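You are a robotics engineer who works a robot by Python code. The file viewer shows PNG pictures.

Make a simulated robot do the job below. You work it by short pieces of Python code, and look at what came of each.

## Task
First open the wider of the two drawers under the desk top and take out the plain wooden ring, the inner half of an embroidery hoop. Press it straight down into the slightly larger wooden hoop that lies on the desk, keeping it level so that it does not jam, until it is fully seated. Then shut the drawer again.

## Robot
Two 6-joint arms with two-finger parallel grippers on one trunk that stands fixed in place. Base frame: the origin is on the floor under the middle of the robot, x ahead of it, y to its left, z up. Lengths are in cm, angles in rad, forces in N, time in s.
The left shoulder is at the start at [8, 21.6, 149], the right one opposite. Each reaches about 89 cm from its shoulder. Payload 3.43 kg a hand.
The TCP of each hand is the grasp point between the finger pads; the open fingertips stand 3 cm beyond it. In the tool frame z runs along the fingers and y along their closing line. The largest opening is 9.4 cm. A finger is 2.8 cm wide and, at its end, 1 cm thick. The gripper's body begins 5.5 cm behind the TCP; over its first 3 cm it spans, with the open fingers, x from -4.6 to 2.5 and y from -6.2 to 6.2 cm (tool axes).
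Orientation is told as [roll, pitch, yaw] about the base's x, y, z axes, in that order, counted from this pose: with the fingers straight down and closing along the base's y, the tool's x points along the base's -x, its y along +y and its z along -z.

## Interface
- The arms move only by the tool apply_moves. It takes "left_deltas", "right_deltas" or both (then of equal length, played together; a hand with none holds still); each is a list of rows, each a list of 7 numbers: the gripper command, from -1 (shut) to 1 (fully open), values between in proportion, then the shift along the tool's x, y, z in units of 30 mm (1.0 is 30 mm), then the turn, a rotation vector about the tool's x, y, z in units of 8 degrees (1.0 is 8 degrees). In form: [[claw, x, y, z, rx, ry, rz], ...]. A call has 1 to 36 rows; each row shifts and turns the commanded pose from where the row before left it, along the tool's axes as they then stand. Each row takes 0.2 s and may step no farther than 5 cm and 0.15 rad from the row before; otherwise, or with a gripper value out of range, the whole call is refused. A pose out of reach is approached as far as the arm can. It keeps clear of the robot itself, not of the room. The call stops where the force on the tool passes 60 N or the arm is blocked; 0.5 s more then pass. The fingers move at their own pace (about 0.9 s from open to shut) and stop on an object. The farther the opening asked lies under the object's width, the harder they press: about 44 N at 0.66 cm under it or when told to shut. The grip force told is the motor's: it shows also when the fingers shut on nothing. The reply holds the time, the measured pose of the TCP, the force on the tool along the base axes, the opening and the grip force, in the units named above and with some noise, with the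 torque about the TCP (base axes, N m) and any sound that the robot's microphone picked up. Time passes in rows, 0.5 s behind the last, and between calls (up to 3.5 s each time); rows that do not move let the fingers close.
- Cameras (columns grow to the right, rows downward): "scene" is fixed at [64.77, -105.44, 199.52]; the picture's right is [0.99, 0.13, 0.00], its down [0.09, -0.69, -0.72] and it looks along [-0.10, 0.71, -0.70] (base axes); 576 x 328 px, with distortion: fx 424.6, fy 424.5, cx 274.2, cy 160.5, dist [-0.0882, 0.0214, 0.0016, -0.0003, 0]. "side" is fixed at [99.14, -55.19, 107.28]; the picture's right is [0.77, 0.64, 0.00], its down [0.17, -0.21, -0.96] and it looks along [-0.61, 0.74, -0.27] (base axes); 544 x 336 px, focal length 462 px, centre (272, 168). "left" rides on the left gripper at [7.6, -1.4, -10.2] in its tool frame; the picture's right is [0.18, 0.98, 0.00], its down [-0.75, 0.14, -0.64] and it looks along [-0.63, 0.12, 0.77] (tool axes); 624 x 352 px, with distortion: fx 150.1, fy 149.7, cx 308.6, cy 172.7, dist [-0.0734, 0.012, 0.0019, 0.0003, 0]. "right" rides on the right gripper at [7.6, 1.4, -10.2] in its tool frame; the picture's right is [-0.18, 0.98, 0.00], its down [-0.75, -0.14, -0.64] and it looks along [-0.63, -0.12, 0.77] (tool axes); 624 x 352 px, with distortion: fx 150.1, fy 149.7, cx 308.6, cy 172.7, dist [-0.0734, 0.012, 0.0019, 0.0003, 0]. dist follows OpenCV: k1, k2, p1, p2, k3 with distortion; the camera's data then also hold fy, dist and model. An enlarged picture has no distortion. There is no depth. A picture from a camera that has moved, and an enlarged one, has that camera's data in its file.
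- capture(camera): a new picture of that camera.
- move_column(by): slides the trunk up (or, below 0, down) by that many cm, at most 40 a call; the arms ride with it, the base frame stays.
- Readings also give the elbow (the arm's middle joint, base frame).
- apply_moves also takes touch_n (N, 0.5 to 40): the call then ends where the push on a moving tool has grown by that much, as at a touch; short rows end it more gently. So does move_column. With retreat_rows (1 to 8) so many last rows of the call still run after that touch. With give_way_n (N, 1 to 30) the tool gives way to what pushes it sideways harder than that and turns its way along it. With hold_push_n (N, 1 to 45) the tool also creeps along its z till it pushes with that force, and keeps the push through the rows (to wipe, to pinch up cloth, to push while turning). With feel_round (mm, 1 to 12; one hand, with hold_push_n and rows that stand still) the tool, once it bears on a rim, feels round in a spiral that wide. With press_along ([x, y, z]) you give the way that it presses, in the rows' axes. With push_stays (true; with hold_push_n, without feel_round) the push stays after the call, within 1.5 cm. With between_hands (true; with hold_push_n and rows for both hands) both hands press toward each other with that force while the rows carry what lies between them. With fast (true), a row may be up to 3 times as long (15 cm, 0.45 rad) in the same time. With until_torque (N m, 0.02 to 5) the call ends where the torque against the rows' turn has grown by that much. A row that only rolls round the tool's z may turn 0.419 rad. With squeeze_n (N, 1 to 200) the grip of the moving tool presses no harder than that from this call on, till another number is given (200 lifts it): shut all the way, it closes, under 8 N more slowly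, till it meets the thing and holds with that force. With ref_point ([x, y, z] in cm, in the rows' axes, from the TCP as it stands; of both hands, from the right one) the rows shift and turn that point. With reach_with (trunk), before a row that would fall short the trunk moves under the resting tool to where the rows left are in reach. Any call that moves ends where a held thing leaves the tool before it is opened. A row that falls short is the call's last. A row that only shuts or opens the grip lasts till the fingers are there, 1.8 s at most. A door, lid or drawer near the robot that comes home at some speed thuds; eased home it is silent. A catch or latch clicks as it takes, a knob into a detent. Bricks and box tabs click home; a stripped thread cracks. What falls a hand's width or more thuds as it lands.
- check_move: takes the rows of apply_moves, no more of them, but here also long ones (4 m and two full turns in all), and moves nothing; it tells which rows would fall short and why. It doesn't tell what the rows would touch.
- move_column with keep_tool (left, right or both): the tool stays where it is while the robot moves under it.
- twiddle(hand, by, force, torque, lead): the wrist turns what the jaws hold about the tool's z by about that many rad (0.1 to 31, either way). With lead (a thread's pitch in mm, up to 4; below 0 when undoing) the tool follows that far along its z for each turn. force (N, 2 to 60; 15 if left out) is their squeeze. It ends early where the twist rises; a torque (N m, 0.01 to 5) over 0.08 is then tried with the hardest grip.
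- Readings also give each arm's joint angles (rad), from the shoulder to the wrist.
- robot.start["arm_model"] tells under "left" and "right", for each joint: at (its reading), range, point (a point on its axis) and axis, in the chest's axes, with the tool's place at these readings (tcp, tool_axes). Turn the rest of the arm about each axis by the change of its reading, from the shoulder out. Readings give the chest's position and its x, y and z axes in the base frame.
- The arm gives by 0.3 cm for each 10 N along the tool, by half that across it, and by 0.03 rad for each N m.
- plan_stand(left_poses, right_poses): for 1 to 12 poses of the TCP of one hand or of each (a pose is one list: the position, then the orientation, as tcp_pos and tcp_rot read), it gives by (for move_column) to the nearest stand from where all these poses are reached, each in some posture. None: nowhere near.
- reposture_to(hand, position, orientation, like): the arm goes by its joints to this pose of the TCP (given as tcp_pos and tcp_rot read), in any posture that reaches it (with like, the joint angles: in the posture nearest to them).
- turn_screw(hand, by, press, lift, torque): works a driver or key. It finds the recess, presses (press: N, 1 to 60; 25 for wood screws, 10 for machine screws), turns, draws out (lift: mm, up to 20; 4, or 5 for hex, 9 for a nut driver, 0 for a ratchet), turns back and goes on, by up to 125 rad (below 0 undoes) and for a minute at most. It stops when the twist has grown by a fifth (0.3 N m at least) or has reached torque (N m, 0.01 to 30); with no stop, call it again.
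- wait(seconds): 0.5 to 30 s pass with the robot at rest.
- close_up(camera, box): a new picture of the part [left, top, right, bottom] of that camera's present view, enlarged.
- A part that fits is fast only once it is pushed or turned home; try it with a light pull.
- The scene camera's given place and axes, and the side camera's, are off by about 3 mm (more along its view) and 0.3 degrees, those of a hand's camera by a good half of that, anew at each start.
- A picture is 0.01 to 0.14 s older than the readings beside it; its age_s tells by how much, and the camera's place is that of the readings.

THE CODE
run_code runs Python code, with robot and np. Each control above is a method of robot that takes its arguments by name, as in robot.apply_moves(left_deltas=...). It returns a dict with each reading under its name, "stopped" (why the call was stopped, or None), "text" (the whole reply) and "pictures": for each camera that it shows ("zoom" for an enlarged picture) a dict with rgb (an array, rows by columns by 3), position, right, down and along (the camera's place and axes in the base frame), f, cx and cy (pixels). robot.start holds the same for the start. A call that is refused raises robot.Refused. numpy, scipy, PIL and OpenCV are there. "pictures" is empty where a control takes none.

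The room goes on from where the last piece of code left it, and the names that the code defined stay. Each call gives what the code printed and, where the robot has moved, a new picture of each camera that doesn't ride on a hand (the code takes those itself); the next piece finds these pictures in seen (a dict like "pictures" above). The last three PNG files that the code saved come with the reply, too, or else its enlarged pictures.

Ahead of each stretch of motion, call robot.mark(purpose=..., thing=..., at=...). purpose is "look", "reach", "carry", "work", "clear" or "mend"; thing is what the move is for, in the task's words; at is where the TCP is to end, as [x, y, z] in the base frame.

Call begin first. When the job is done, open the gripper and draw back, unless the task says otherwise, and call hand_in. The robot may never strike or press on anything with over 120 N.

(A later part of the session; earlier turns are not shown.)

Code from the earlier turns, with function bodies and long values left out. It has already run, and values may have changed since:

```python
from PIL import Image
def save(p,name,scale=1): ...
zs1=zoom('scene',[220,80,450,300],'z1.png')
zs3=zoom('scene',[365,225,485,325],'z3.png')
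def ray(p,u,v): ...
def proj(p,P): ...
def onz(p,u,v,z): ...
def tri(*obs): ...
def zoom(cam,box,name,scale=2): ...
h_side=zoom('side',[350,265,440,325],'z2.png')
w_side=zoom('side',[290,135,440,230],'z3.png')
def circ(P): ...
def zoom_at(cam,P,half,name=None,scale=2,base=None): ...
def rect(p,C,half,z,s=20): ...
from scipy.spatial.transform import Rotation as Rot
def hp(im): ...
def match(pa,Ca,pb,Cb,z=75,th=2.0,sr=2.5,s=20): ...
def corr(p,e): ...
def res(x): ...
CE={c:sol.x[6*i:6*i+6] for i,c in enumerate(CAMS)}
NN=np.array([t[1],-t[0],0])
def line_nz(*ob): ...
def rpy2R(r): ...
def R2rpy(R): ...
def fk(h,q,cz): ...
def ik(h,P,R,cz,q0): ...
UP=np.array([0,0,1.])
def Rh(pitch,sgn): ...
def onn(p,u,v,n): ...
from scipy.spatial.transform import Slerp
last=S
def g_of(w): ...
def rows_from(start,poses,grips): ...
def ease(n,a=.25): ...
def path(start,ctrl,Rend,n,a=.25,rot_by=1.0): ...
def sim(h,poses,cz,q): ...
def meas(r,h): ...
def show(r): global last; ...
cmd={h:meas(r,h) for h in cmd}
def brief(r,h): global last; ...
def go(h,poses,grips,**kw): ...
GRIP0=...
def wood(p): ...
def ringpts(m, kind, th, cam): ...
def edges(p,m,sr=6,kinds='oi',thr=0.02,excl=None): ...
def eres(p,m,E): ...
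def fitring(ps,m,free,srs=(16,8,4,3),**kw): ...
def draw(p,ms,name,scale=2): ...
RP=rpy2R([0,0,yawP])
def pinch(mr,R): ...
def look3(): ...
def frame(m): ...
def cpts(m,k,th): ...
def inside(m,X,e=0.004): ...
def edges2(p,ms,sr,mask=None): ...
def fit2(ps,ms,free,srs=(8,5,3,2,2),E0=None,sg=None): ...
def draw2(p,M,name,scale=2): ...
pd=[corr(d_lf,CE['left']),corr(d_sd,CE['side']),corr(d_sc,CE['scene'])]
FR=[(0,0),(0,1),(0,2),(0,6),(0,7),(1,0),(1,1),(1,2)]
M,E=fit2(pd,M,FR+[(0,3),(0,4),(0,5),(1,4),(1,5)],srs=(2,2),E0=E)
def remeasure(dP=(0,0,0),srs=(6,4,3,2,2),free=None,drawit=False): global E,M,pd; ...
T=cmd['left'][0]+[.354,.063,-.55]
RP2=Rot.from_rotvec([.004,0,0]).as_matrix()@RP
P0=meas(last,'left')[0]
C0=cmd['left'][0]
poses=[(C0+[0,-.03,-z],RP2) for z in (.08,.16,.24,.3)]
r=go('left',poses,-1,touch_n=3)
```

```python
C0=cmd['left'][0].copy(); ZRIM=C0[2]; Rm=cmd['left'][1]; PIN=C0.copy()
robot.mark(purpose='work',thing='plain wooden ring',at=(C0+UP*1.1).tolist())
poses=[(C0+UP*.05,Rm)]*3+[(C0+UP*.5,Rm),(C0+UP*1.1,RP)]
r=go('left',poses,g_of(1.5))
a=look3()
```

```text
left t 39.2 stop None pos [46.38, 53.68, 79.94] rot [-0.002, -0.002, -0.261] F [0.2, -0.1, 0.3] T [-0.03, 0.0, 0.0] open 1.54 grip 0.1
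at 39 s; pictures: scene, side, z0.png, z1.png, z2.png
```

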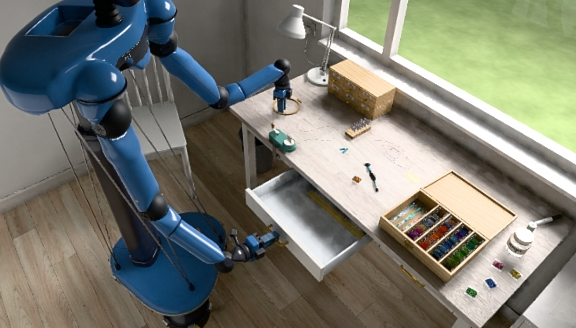

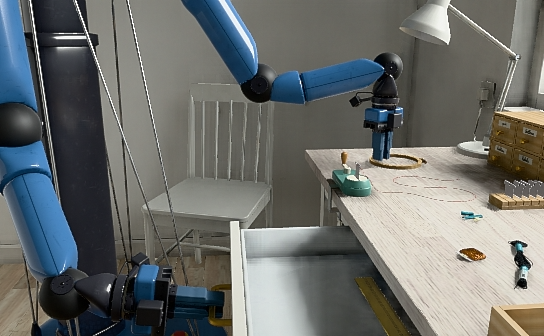

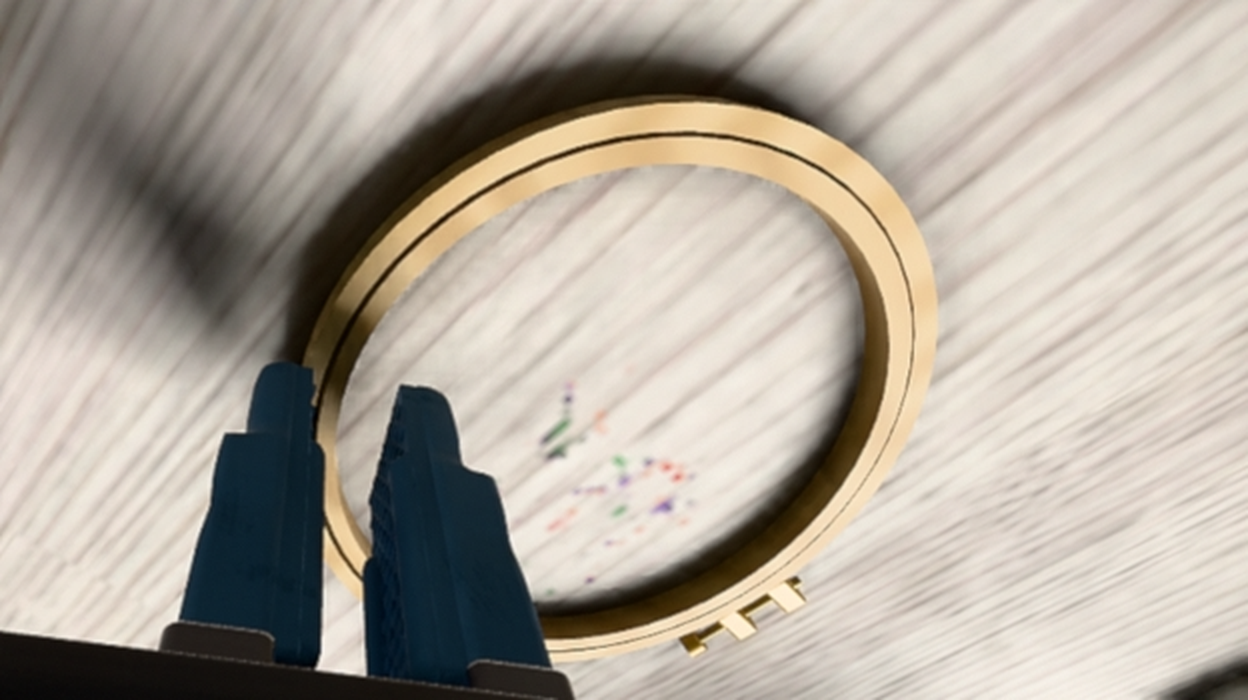

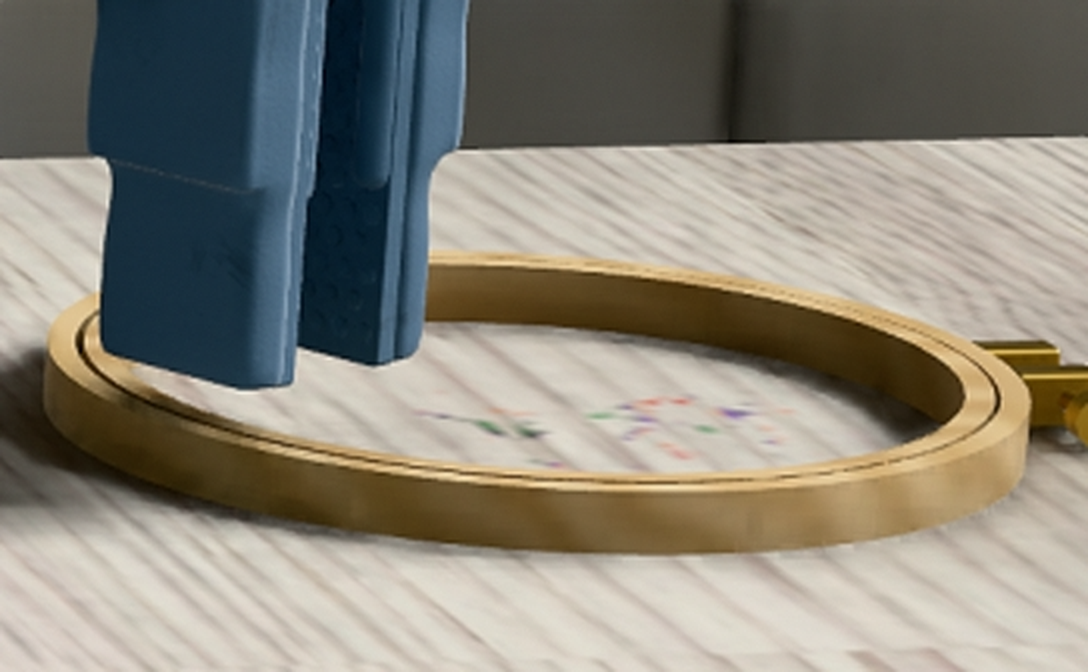

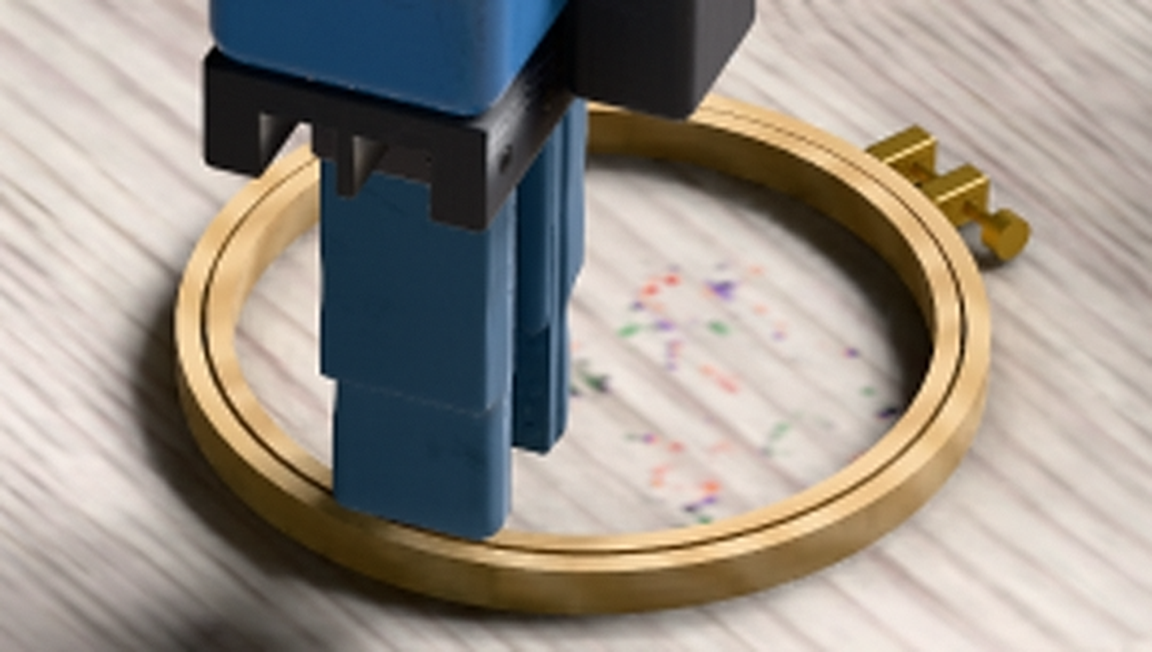

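```python
M[1,:2]+=[-.07,-.1]; M[0,:3]=M[1,:3]; M[0,6:]=0
remeasure(srs=(4,3,2,2))
P0=meas(last,'left')[0]; off=P0-cmd['left'][0]
TP=np.array([*M[0,:2],0])+RP[:,0]*(2.2-.1)-RP[:,1]*.1; TP[2]=ZRIM+.6
robot.mark(purpose='work',thing='plain wooden ring',at=(TP-UP*.6).tolist())
r=go('left',path(cmd['left'],[TP+UP*.8,TP],RP,6,a=.4),1)
C0=cmd['left'][0]
r=go('left',[(C0-UP*z,RP) for z in (.2,.4,.55,.7,.85,1.0,1.15)],1,touch_n=12)
remeasure(srs=(4,3,2,2))
```

```text
n [418, 696, 703] med 0.26
   [47.786, 59.427, 75.956, 6.362, 5.95, 0.897, 0.0, -0.002]
   [47.789, 59.377, 75.954, 6.853, 6.446, 0.898, 0.0, 0.0]
  ring-hoop [-0.004, 0.05, 0.001, 0.0, -0.002]
left t 40.6 stop None pos [45.66, 59.82, 79.36] rot [-0.004, 0.003, -0.259] F [0.3, -0.1, -0.6] T [-0.02, 0.02, -0.02] open 9.43 grip 0.1
left t 42.3 stop None pos [45.69, 59.9, 78.94] rot [0.0, 0.002, -0.263] F [0.9, -1.3, 12.0] T [-0.13, 0.12, 0.01] open 9.42 grip 0.1
n [334, 634, 658] med 0.25
   [47.853, 59.38, 75.904, 6.362, 5.95, 0.897, 0.0, -0.002]
   [47.869, 59.316, 75.91, 6.853, 6.446, 0.898, 0.0, 0.0]
  ring-hoop [-0.016, 0.064, -0.006, 0.0, -0.002]
at 42 s; pictures: scene, side, z0.png, z1.png, z2.png
```

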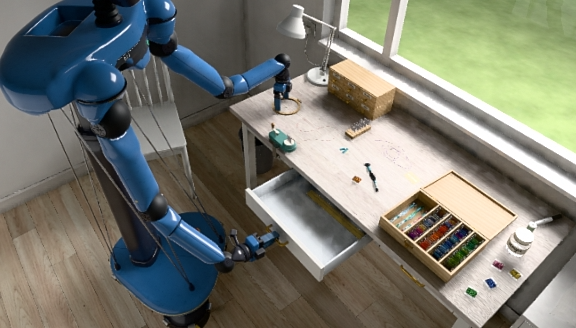

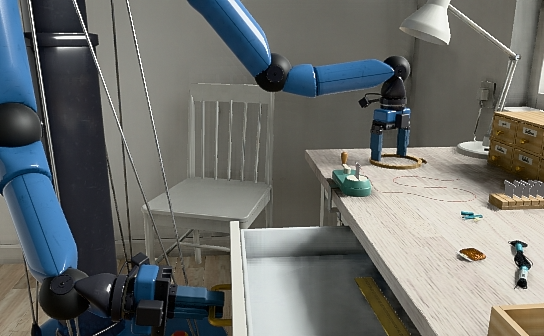

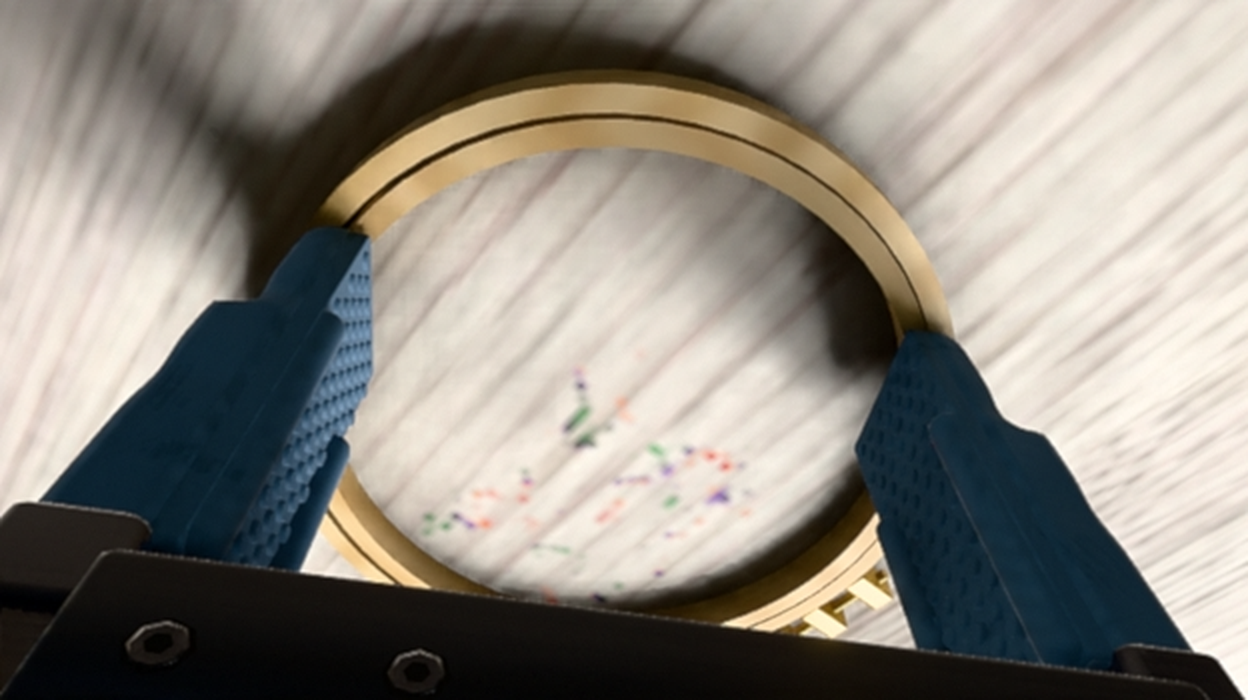

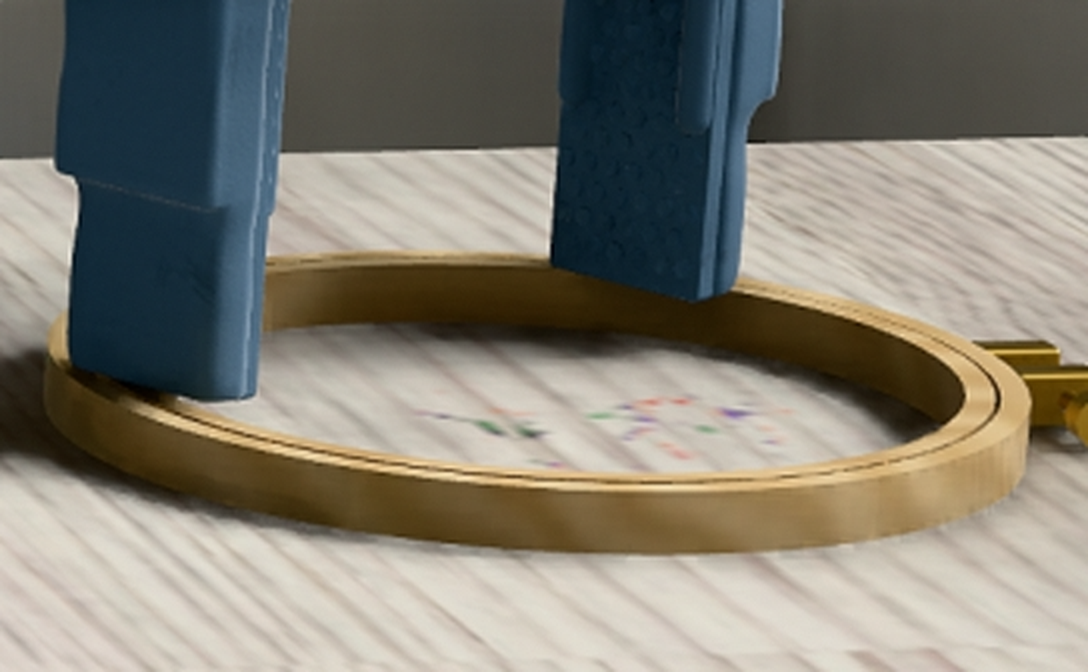

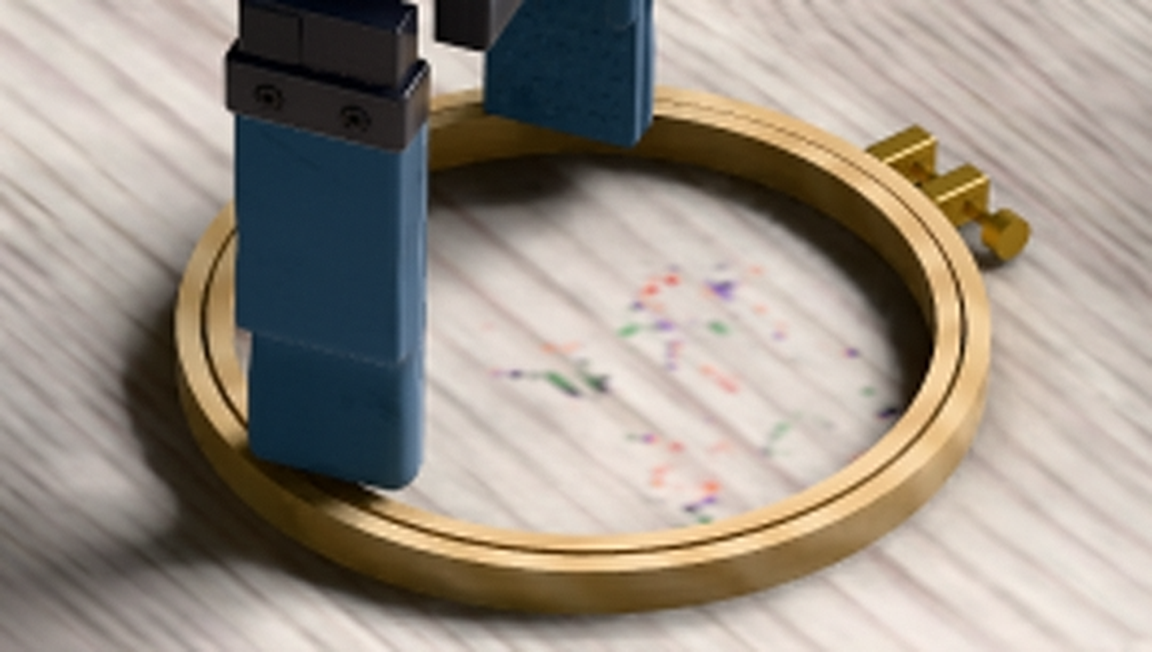

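```python
LC=np.array([60.,46,88]); u=LC-[8,21.6,88]; u/=np.linalg.norm(u)
RLC=Rot.from_rotvec(np.cross(u,UP)*0.42).as_matrix()@RP
q,e=ik('left',LC,RLC,114.3,last['left_joint angles']); print(q,e,fk('left',q,114.3)[2][[3,5]])
pl=path(cmd['left'],[cmd['left'][0]+UP*6,cmd['left'][0]+[2,-3,7.],LC],RLC,10,a=.35)
sl=Slerp([0,1],Rot.from_matrix([RP,RLC])); pl=[(P,sl(s).as_matrix()) for (P,_),s in zip(pl,np.clip((ease(10,.35)-.08)/.92,0,1))]
c=robot.check_move(left_deltas=rows_from(cmd['left'],pl,[1]*10)); print(c['text'])
assert e<.01 and q[5]>-1.995 and 'every row' in c['text']
robot.mark(purpose='clear',thing='plain wooden ring',at=LC.tolist())
r=go('left',pl,1)
a=look3()
pd=[corr(a[1],CE['side']),corr(a[2],CE['scene'])]
```

```text
[ 0.44  0.62  0.    1.74  0.   -1.93 -0.7 ] 1.0098365837490963e-13 [[ 29.71  31.77  86.94]
 [ 52.44  42.45 106.72]]
every row is in reach
left t 44.6 stop None pos [59.98, 46.19, 87.99] rot [0.275, -0.312, -0.302] F [-0.5, -0.6, -0.6] T [0.01, 0.0, 0.01] open 9.43 grip 0.0
at 45 s; pictures: scene, side, z0.png, z1.png, z2.png
```

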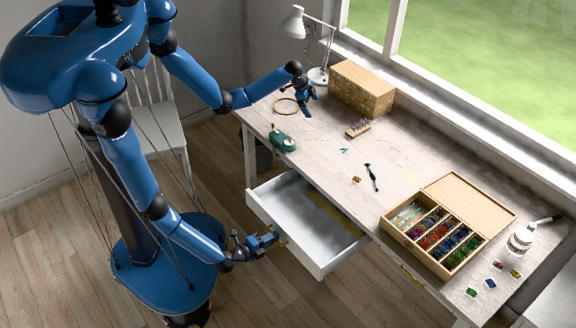

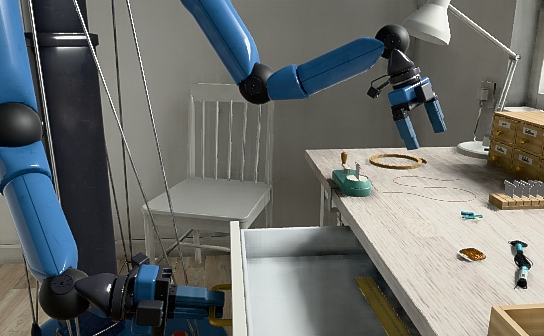

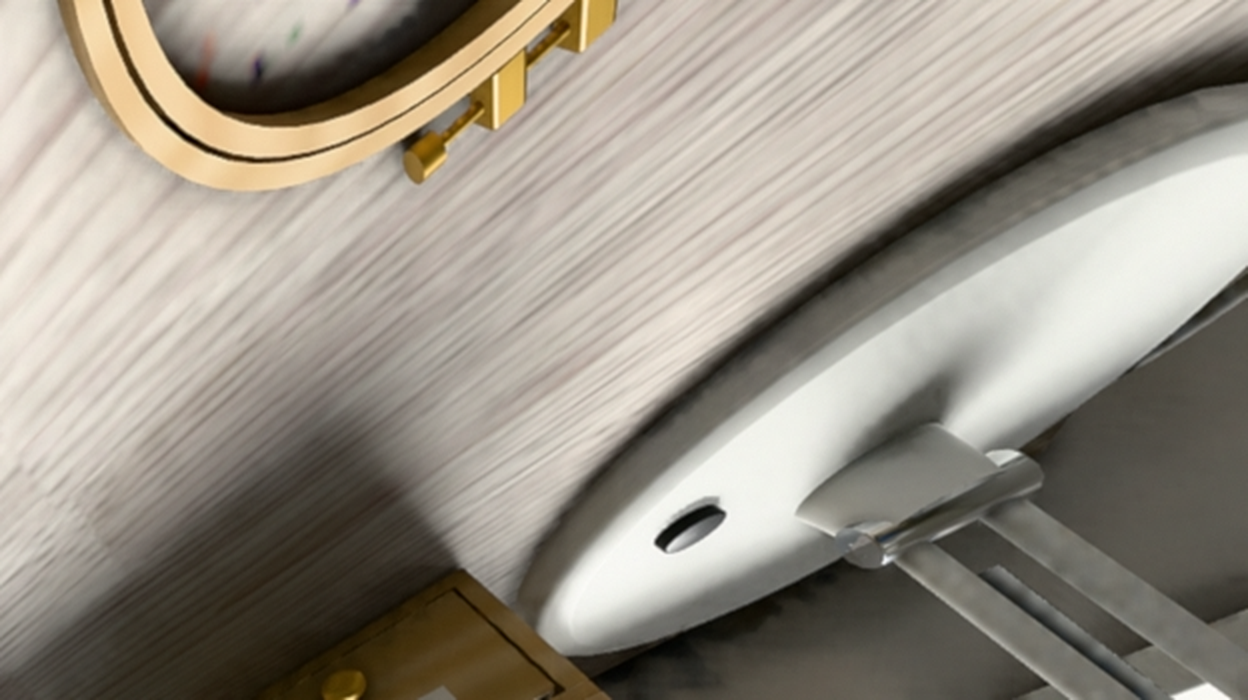

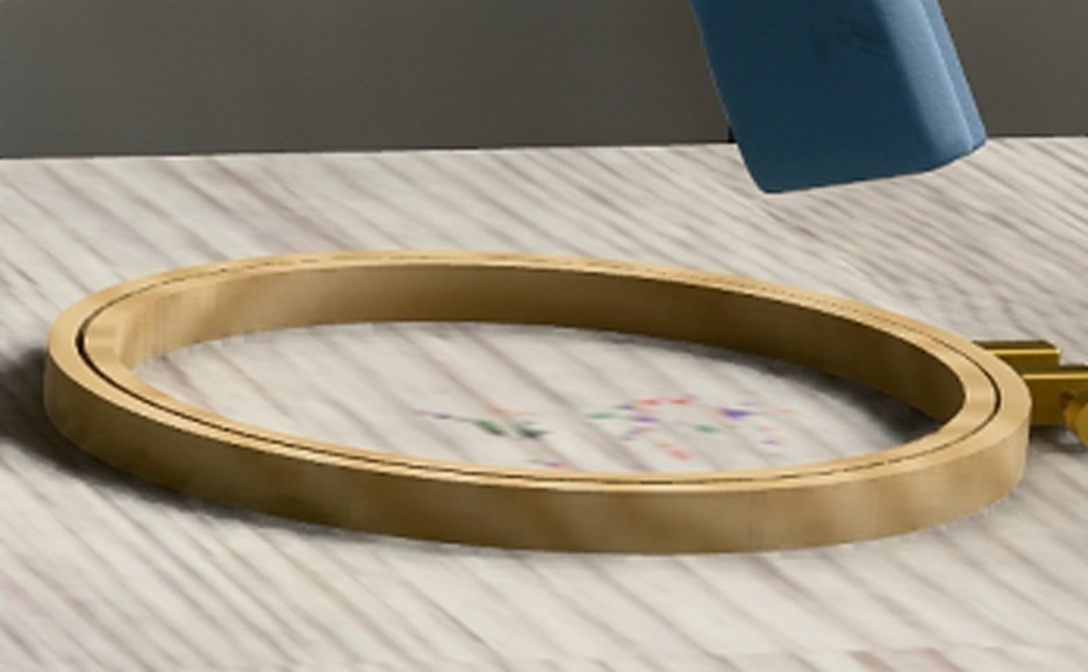

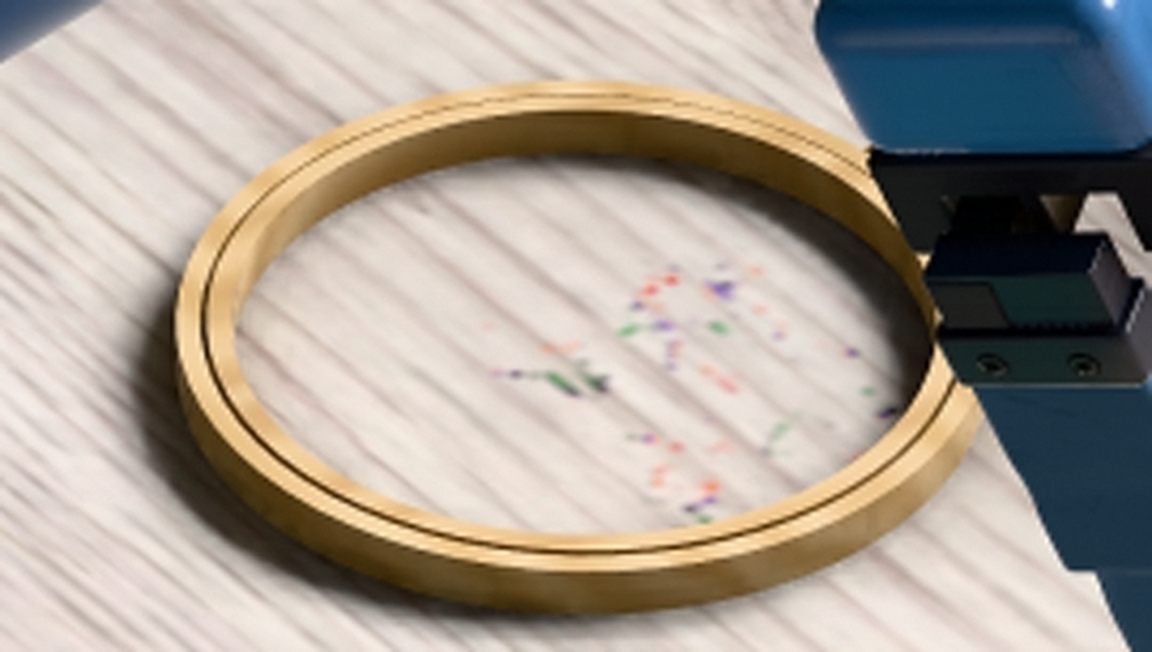

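```python
robot.mark(purpose='work',thing='wider drawer',at=GRIP0.tolist())
r=robot.move_column(by=-13.6,keep_tool='both'); brief(r,'left'); brief(r,'right'); print(r['chest position'])
assert r['stopped'] is None
cmd['right']=meas(r,'right'); dist=(GRIP0-cmd['right'][0])@NN; print(dist)
T=cmd['right'][0]+NN*(dist-1.5)
r=go('right',path(cmd['right'],[T],cmd['right'][1],20,a=.3),-1,give_way_n=8)
assert r['stopped'] is None
dist=(GRIP0-cmd['right'][0])@NN; print(dist)
r=go('right',path(cmd['right'],[cmd['right'][0]+NN*(dist+.6)],cmd['right'][1],8,a=0),-1,touch_n=8)
print((GRIP0-meas(r,'right')[0])@NN)
```

```text
left t 47.4 stop None pos [59.96, 46.17, 88.04] rot [0.275, -0.314, -0.302] F [0.4, -0.5, 0.9] T [0.01, -0.02, 0.02] open 9.43 grip 0.1
right t 47.4 stop None pos [50.61, -12.91, 67.77] rot [1.427, -0.004, -0.785] F [-3.2, -0.9, -1.3] T [-0.01, -0.04, 0.17] open 0.95 grip 44.0
[0.07, -0.11, 114.37]
28.12855900011494
right t 51.9 stop None pos [69.5, 6.0, 67.74] rot [1.435, -0.001, -0.787] F [-4.2, -1.0, -3.0] T [0.04, -0.08, -0.29] open 0.95 grip 43.5
1.3999509357127695
right t 54.1 stop stopped in row 8 (right hand): the force on the tool changed by as much as was asked; the commanded pose now lies on the row's line, as far along as the tool got pos [70.54, 7.06, 67.74] rot [1.433, -0.002, -0.786] F [-4.1, -2.4, -0.8] T [-0.04, -0.1, -0.26] open 0.95 grip 43.7
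    heard: thud
    stopped in row 8 (right hand): the force on the tool changed by as much as was asked; the commanded pose now lies on the row's line, as far along as the tool got
-0.08499947102146012
at 54 s; pictures: scene, side
```

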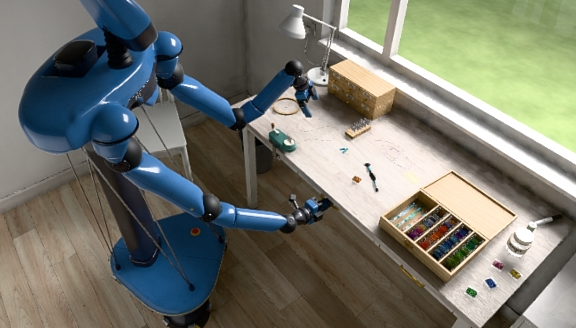

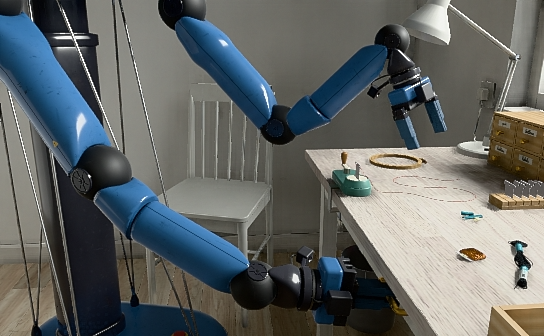

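```python
C0,Rr=cmd['right']; T=C0-Rr[:,2]*13
robot.mark(purpose='clear',thing='wider drawer',at=T.tolist())
pr=path(cmd['right'],[T],Rr,8,a=.35)
gr=[g_of(2.7) if np.linalg.norm(P-C0)<8 else 1 for P,_ in pr]
r=go('right',[(C0,Rr)]+pr,[g_of(2.7)]+gr)
e1=zoom('side',[350,265,440,325],'t.png'); e2=zoom('scene',[220,80,450,300],'t.png'); e3=zoom('scene',[365,225,485,325],'t.png'); e4=zoom('side',[290,135,440,230],'t.png')
import os; os.remove('t.png')
Image.fromarray(np.vstack([np.hstack([h_side['rgb'],e1['rgb']]),np.hstack([w_side['rgb'],e4['rgb']])]).astype(np.uint8)).save('c1.png')
Image.fromarray(np.vstack([np.hstack([zs1['rgb'],e2['rgb']]),np.hstack([zs3['rgb'],e3['rgb']])]).astype(np.uint8)).save('c2.png')
```

```text
right t 57.2 stop None pos [61.4, -1.98, 69.42] rot [1.431, -0.001, -0.788] F [0.1, -0.3, -0.2] T [-0.01, 0.05, -0.01] open 9.35 grip 0.1
at 57 s; pictures: scene, side, c1.png, c2.png
```

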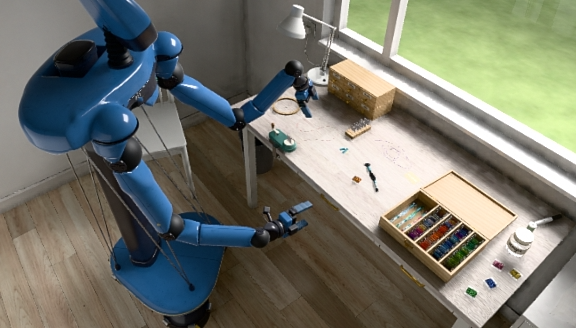

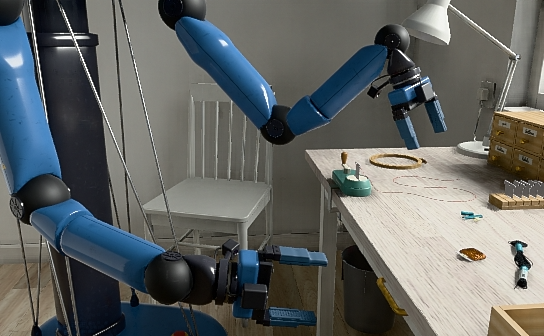

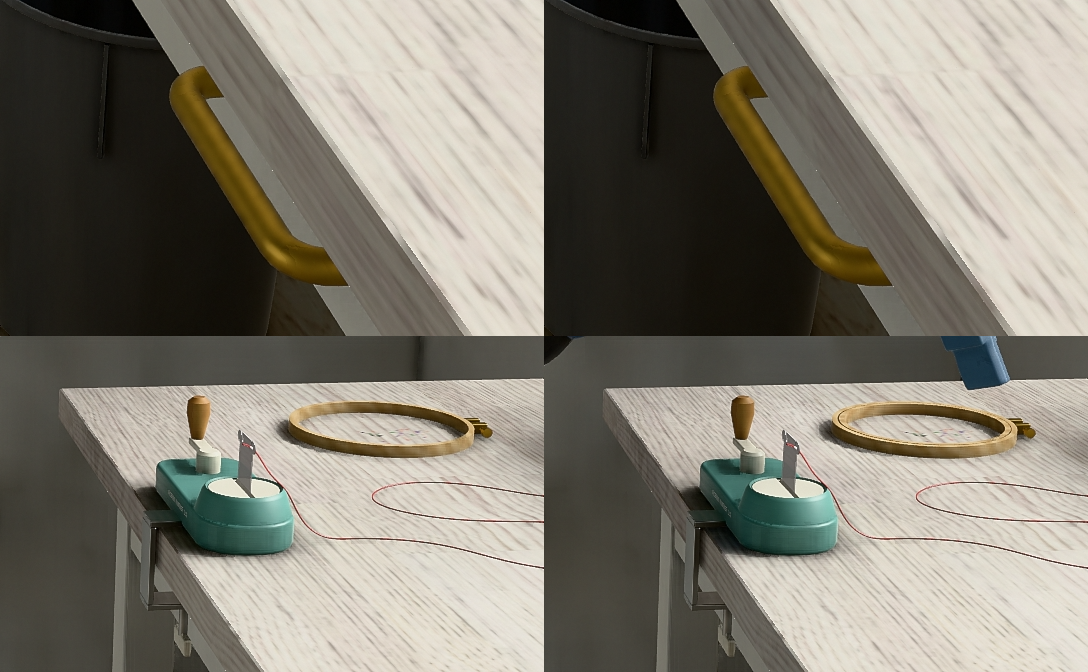

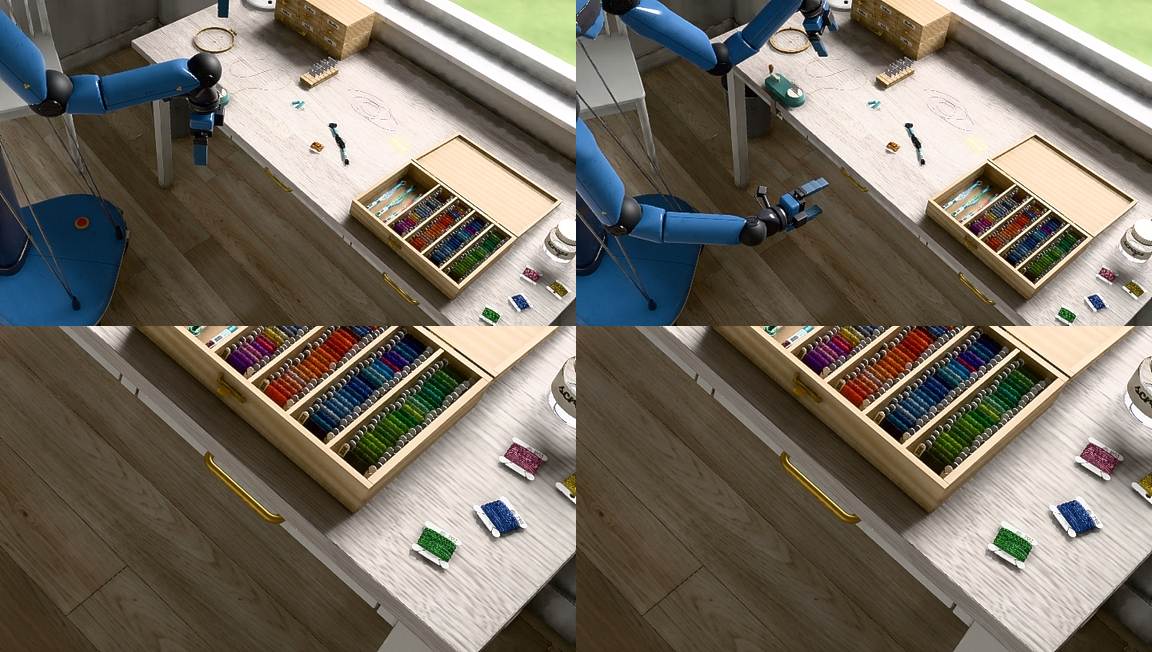

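Request:
hand_in()

```text
Handed in.
```

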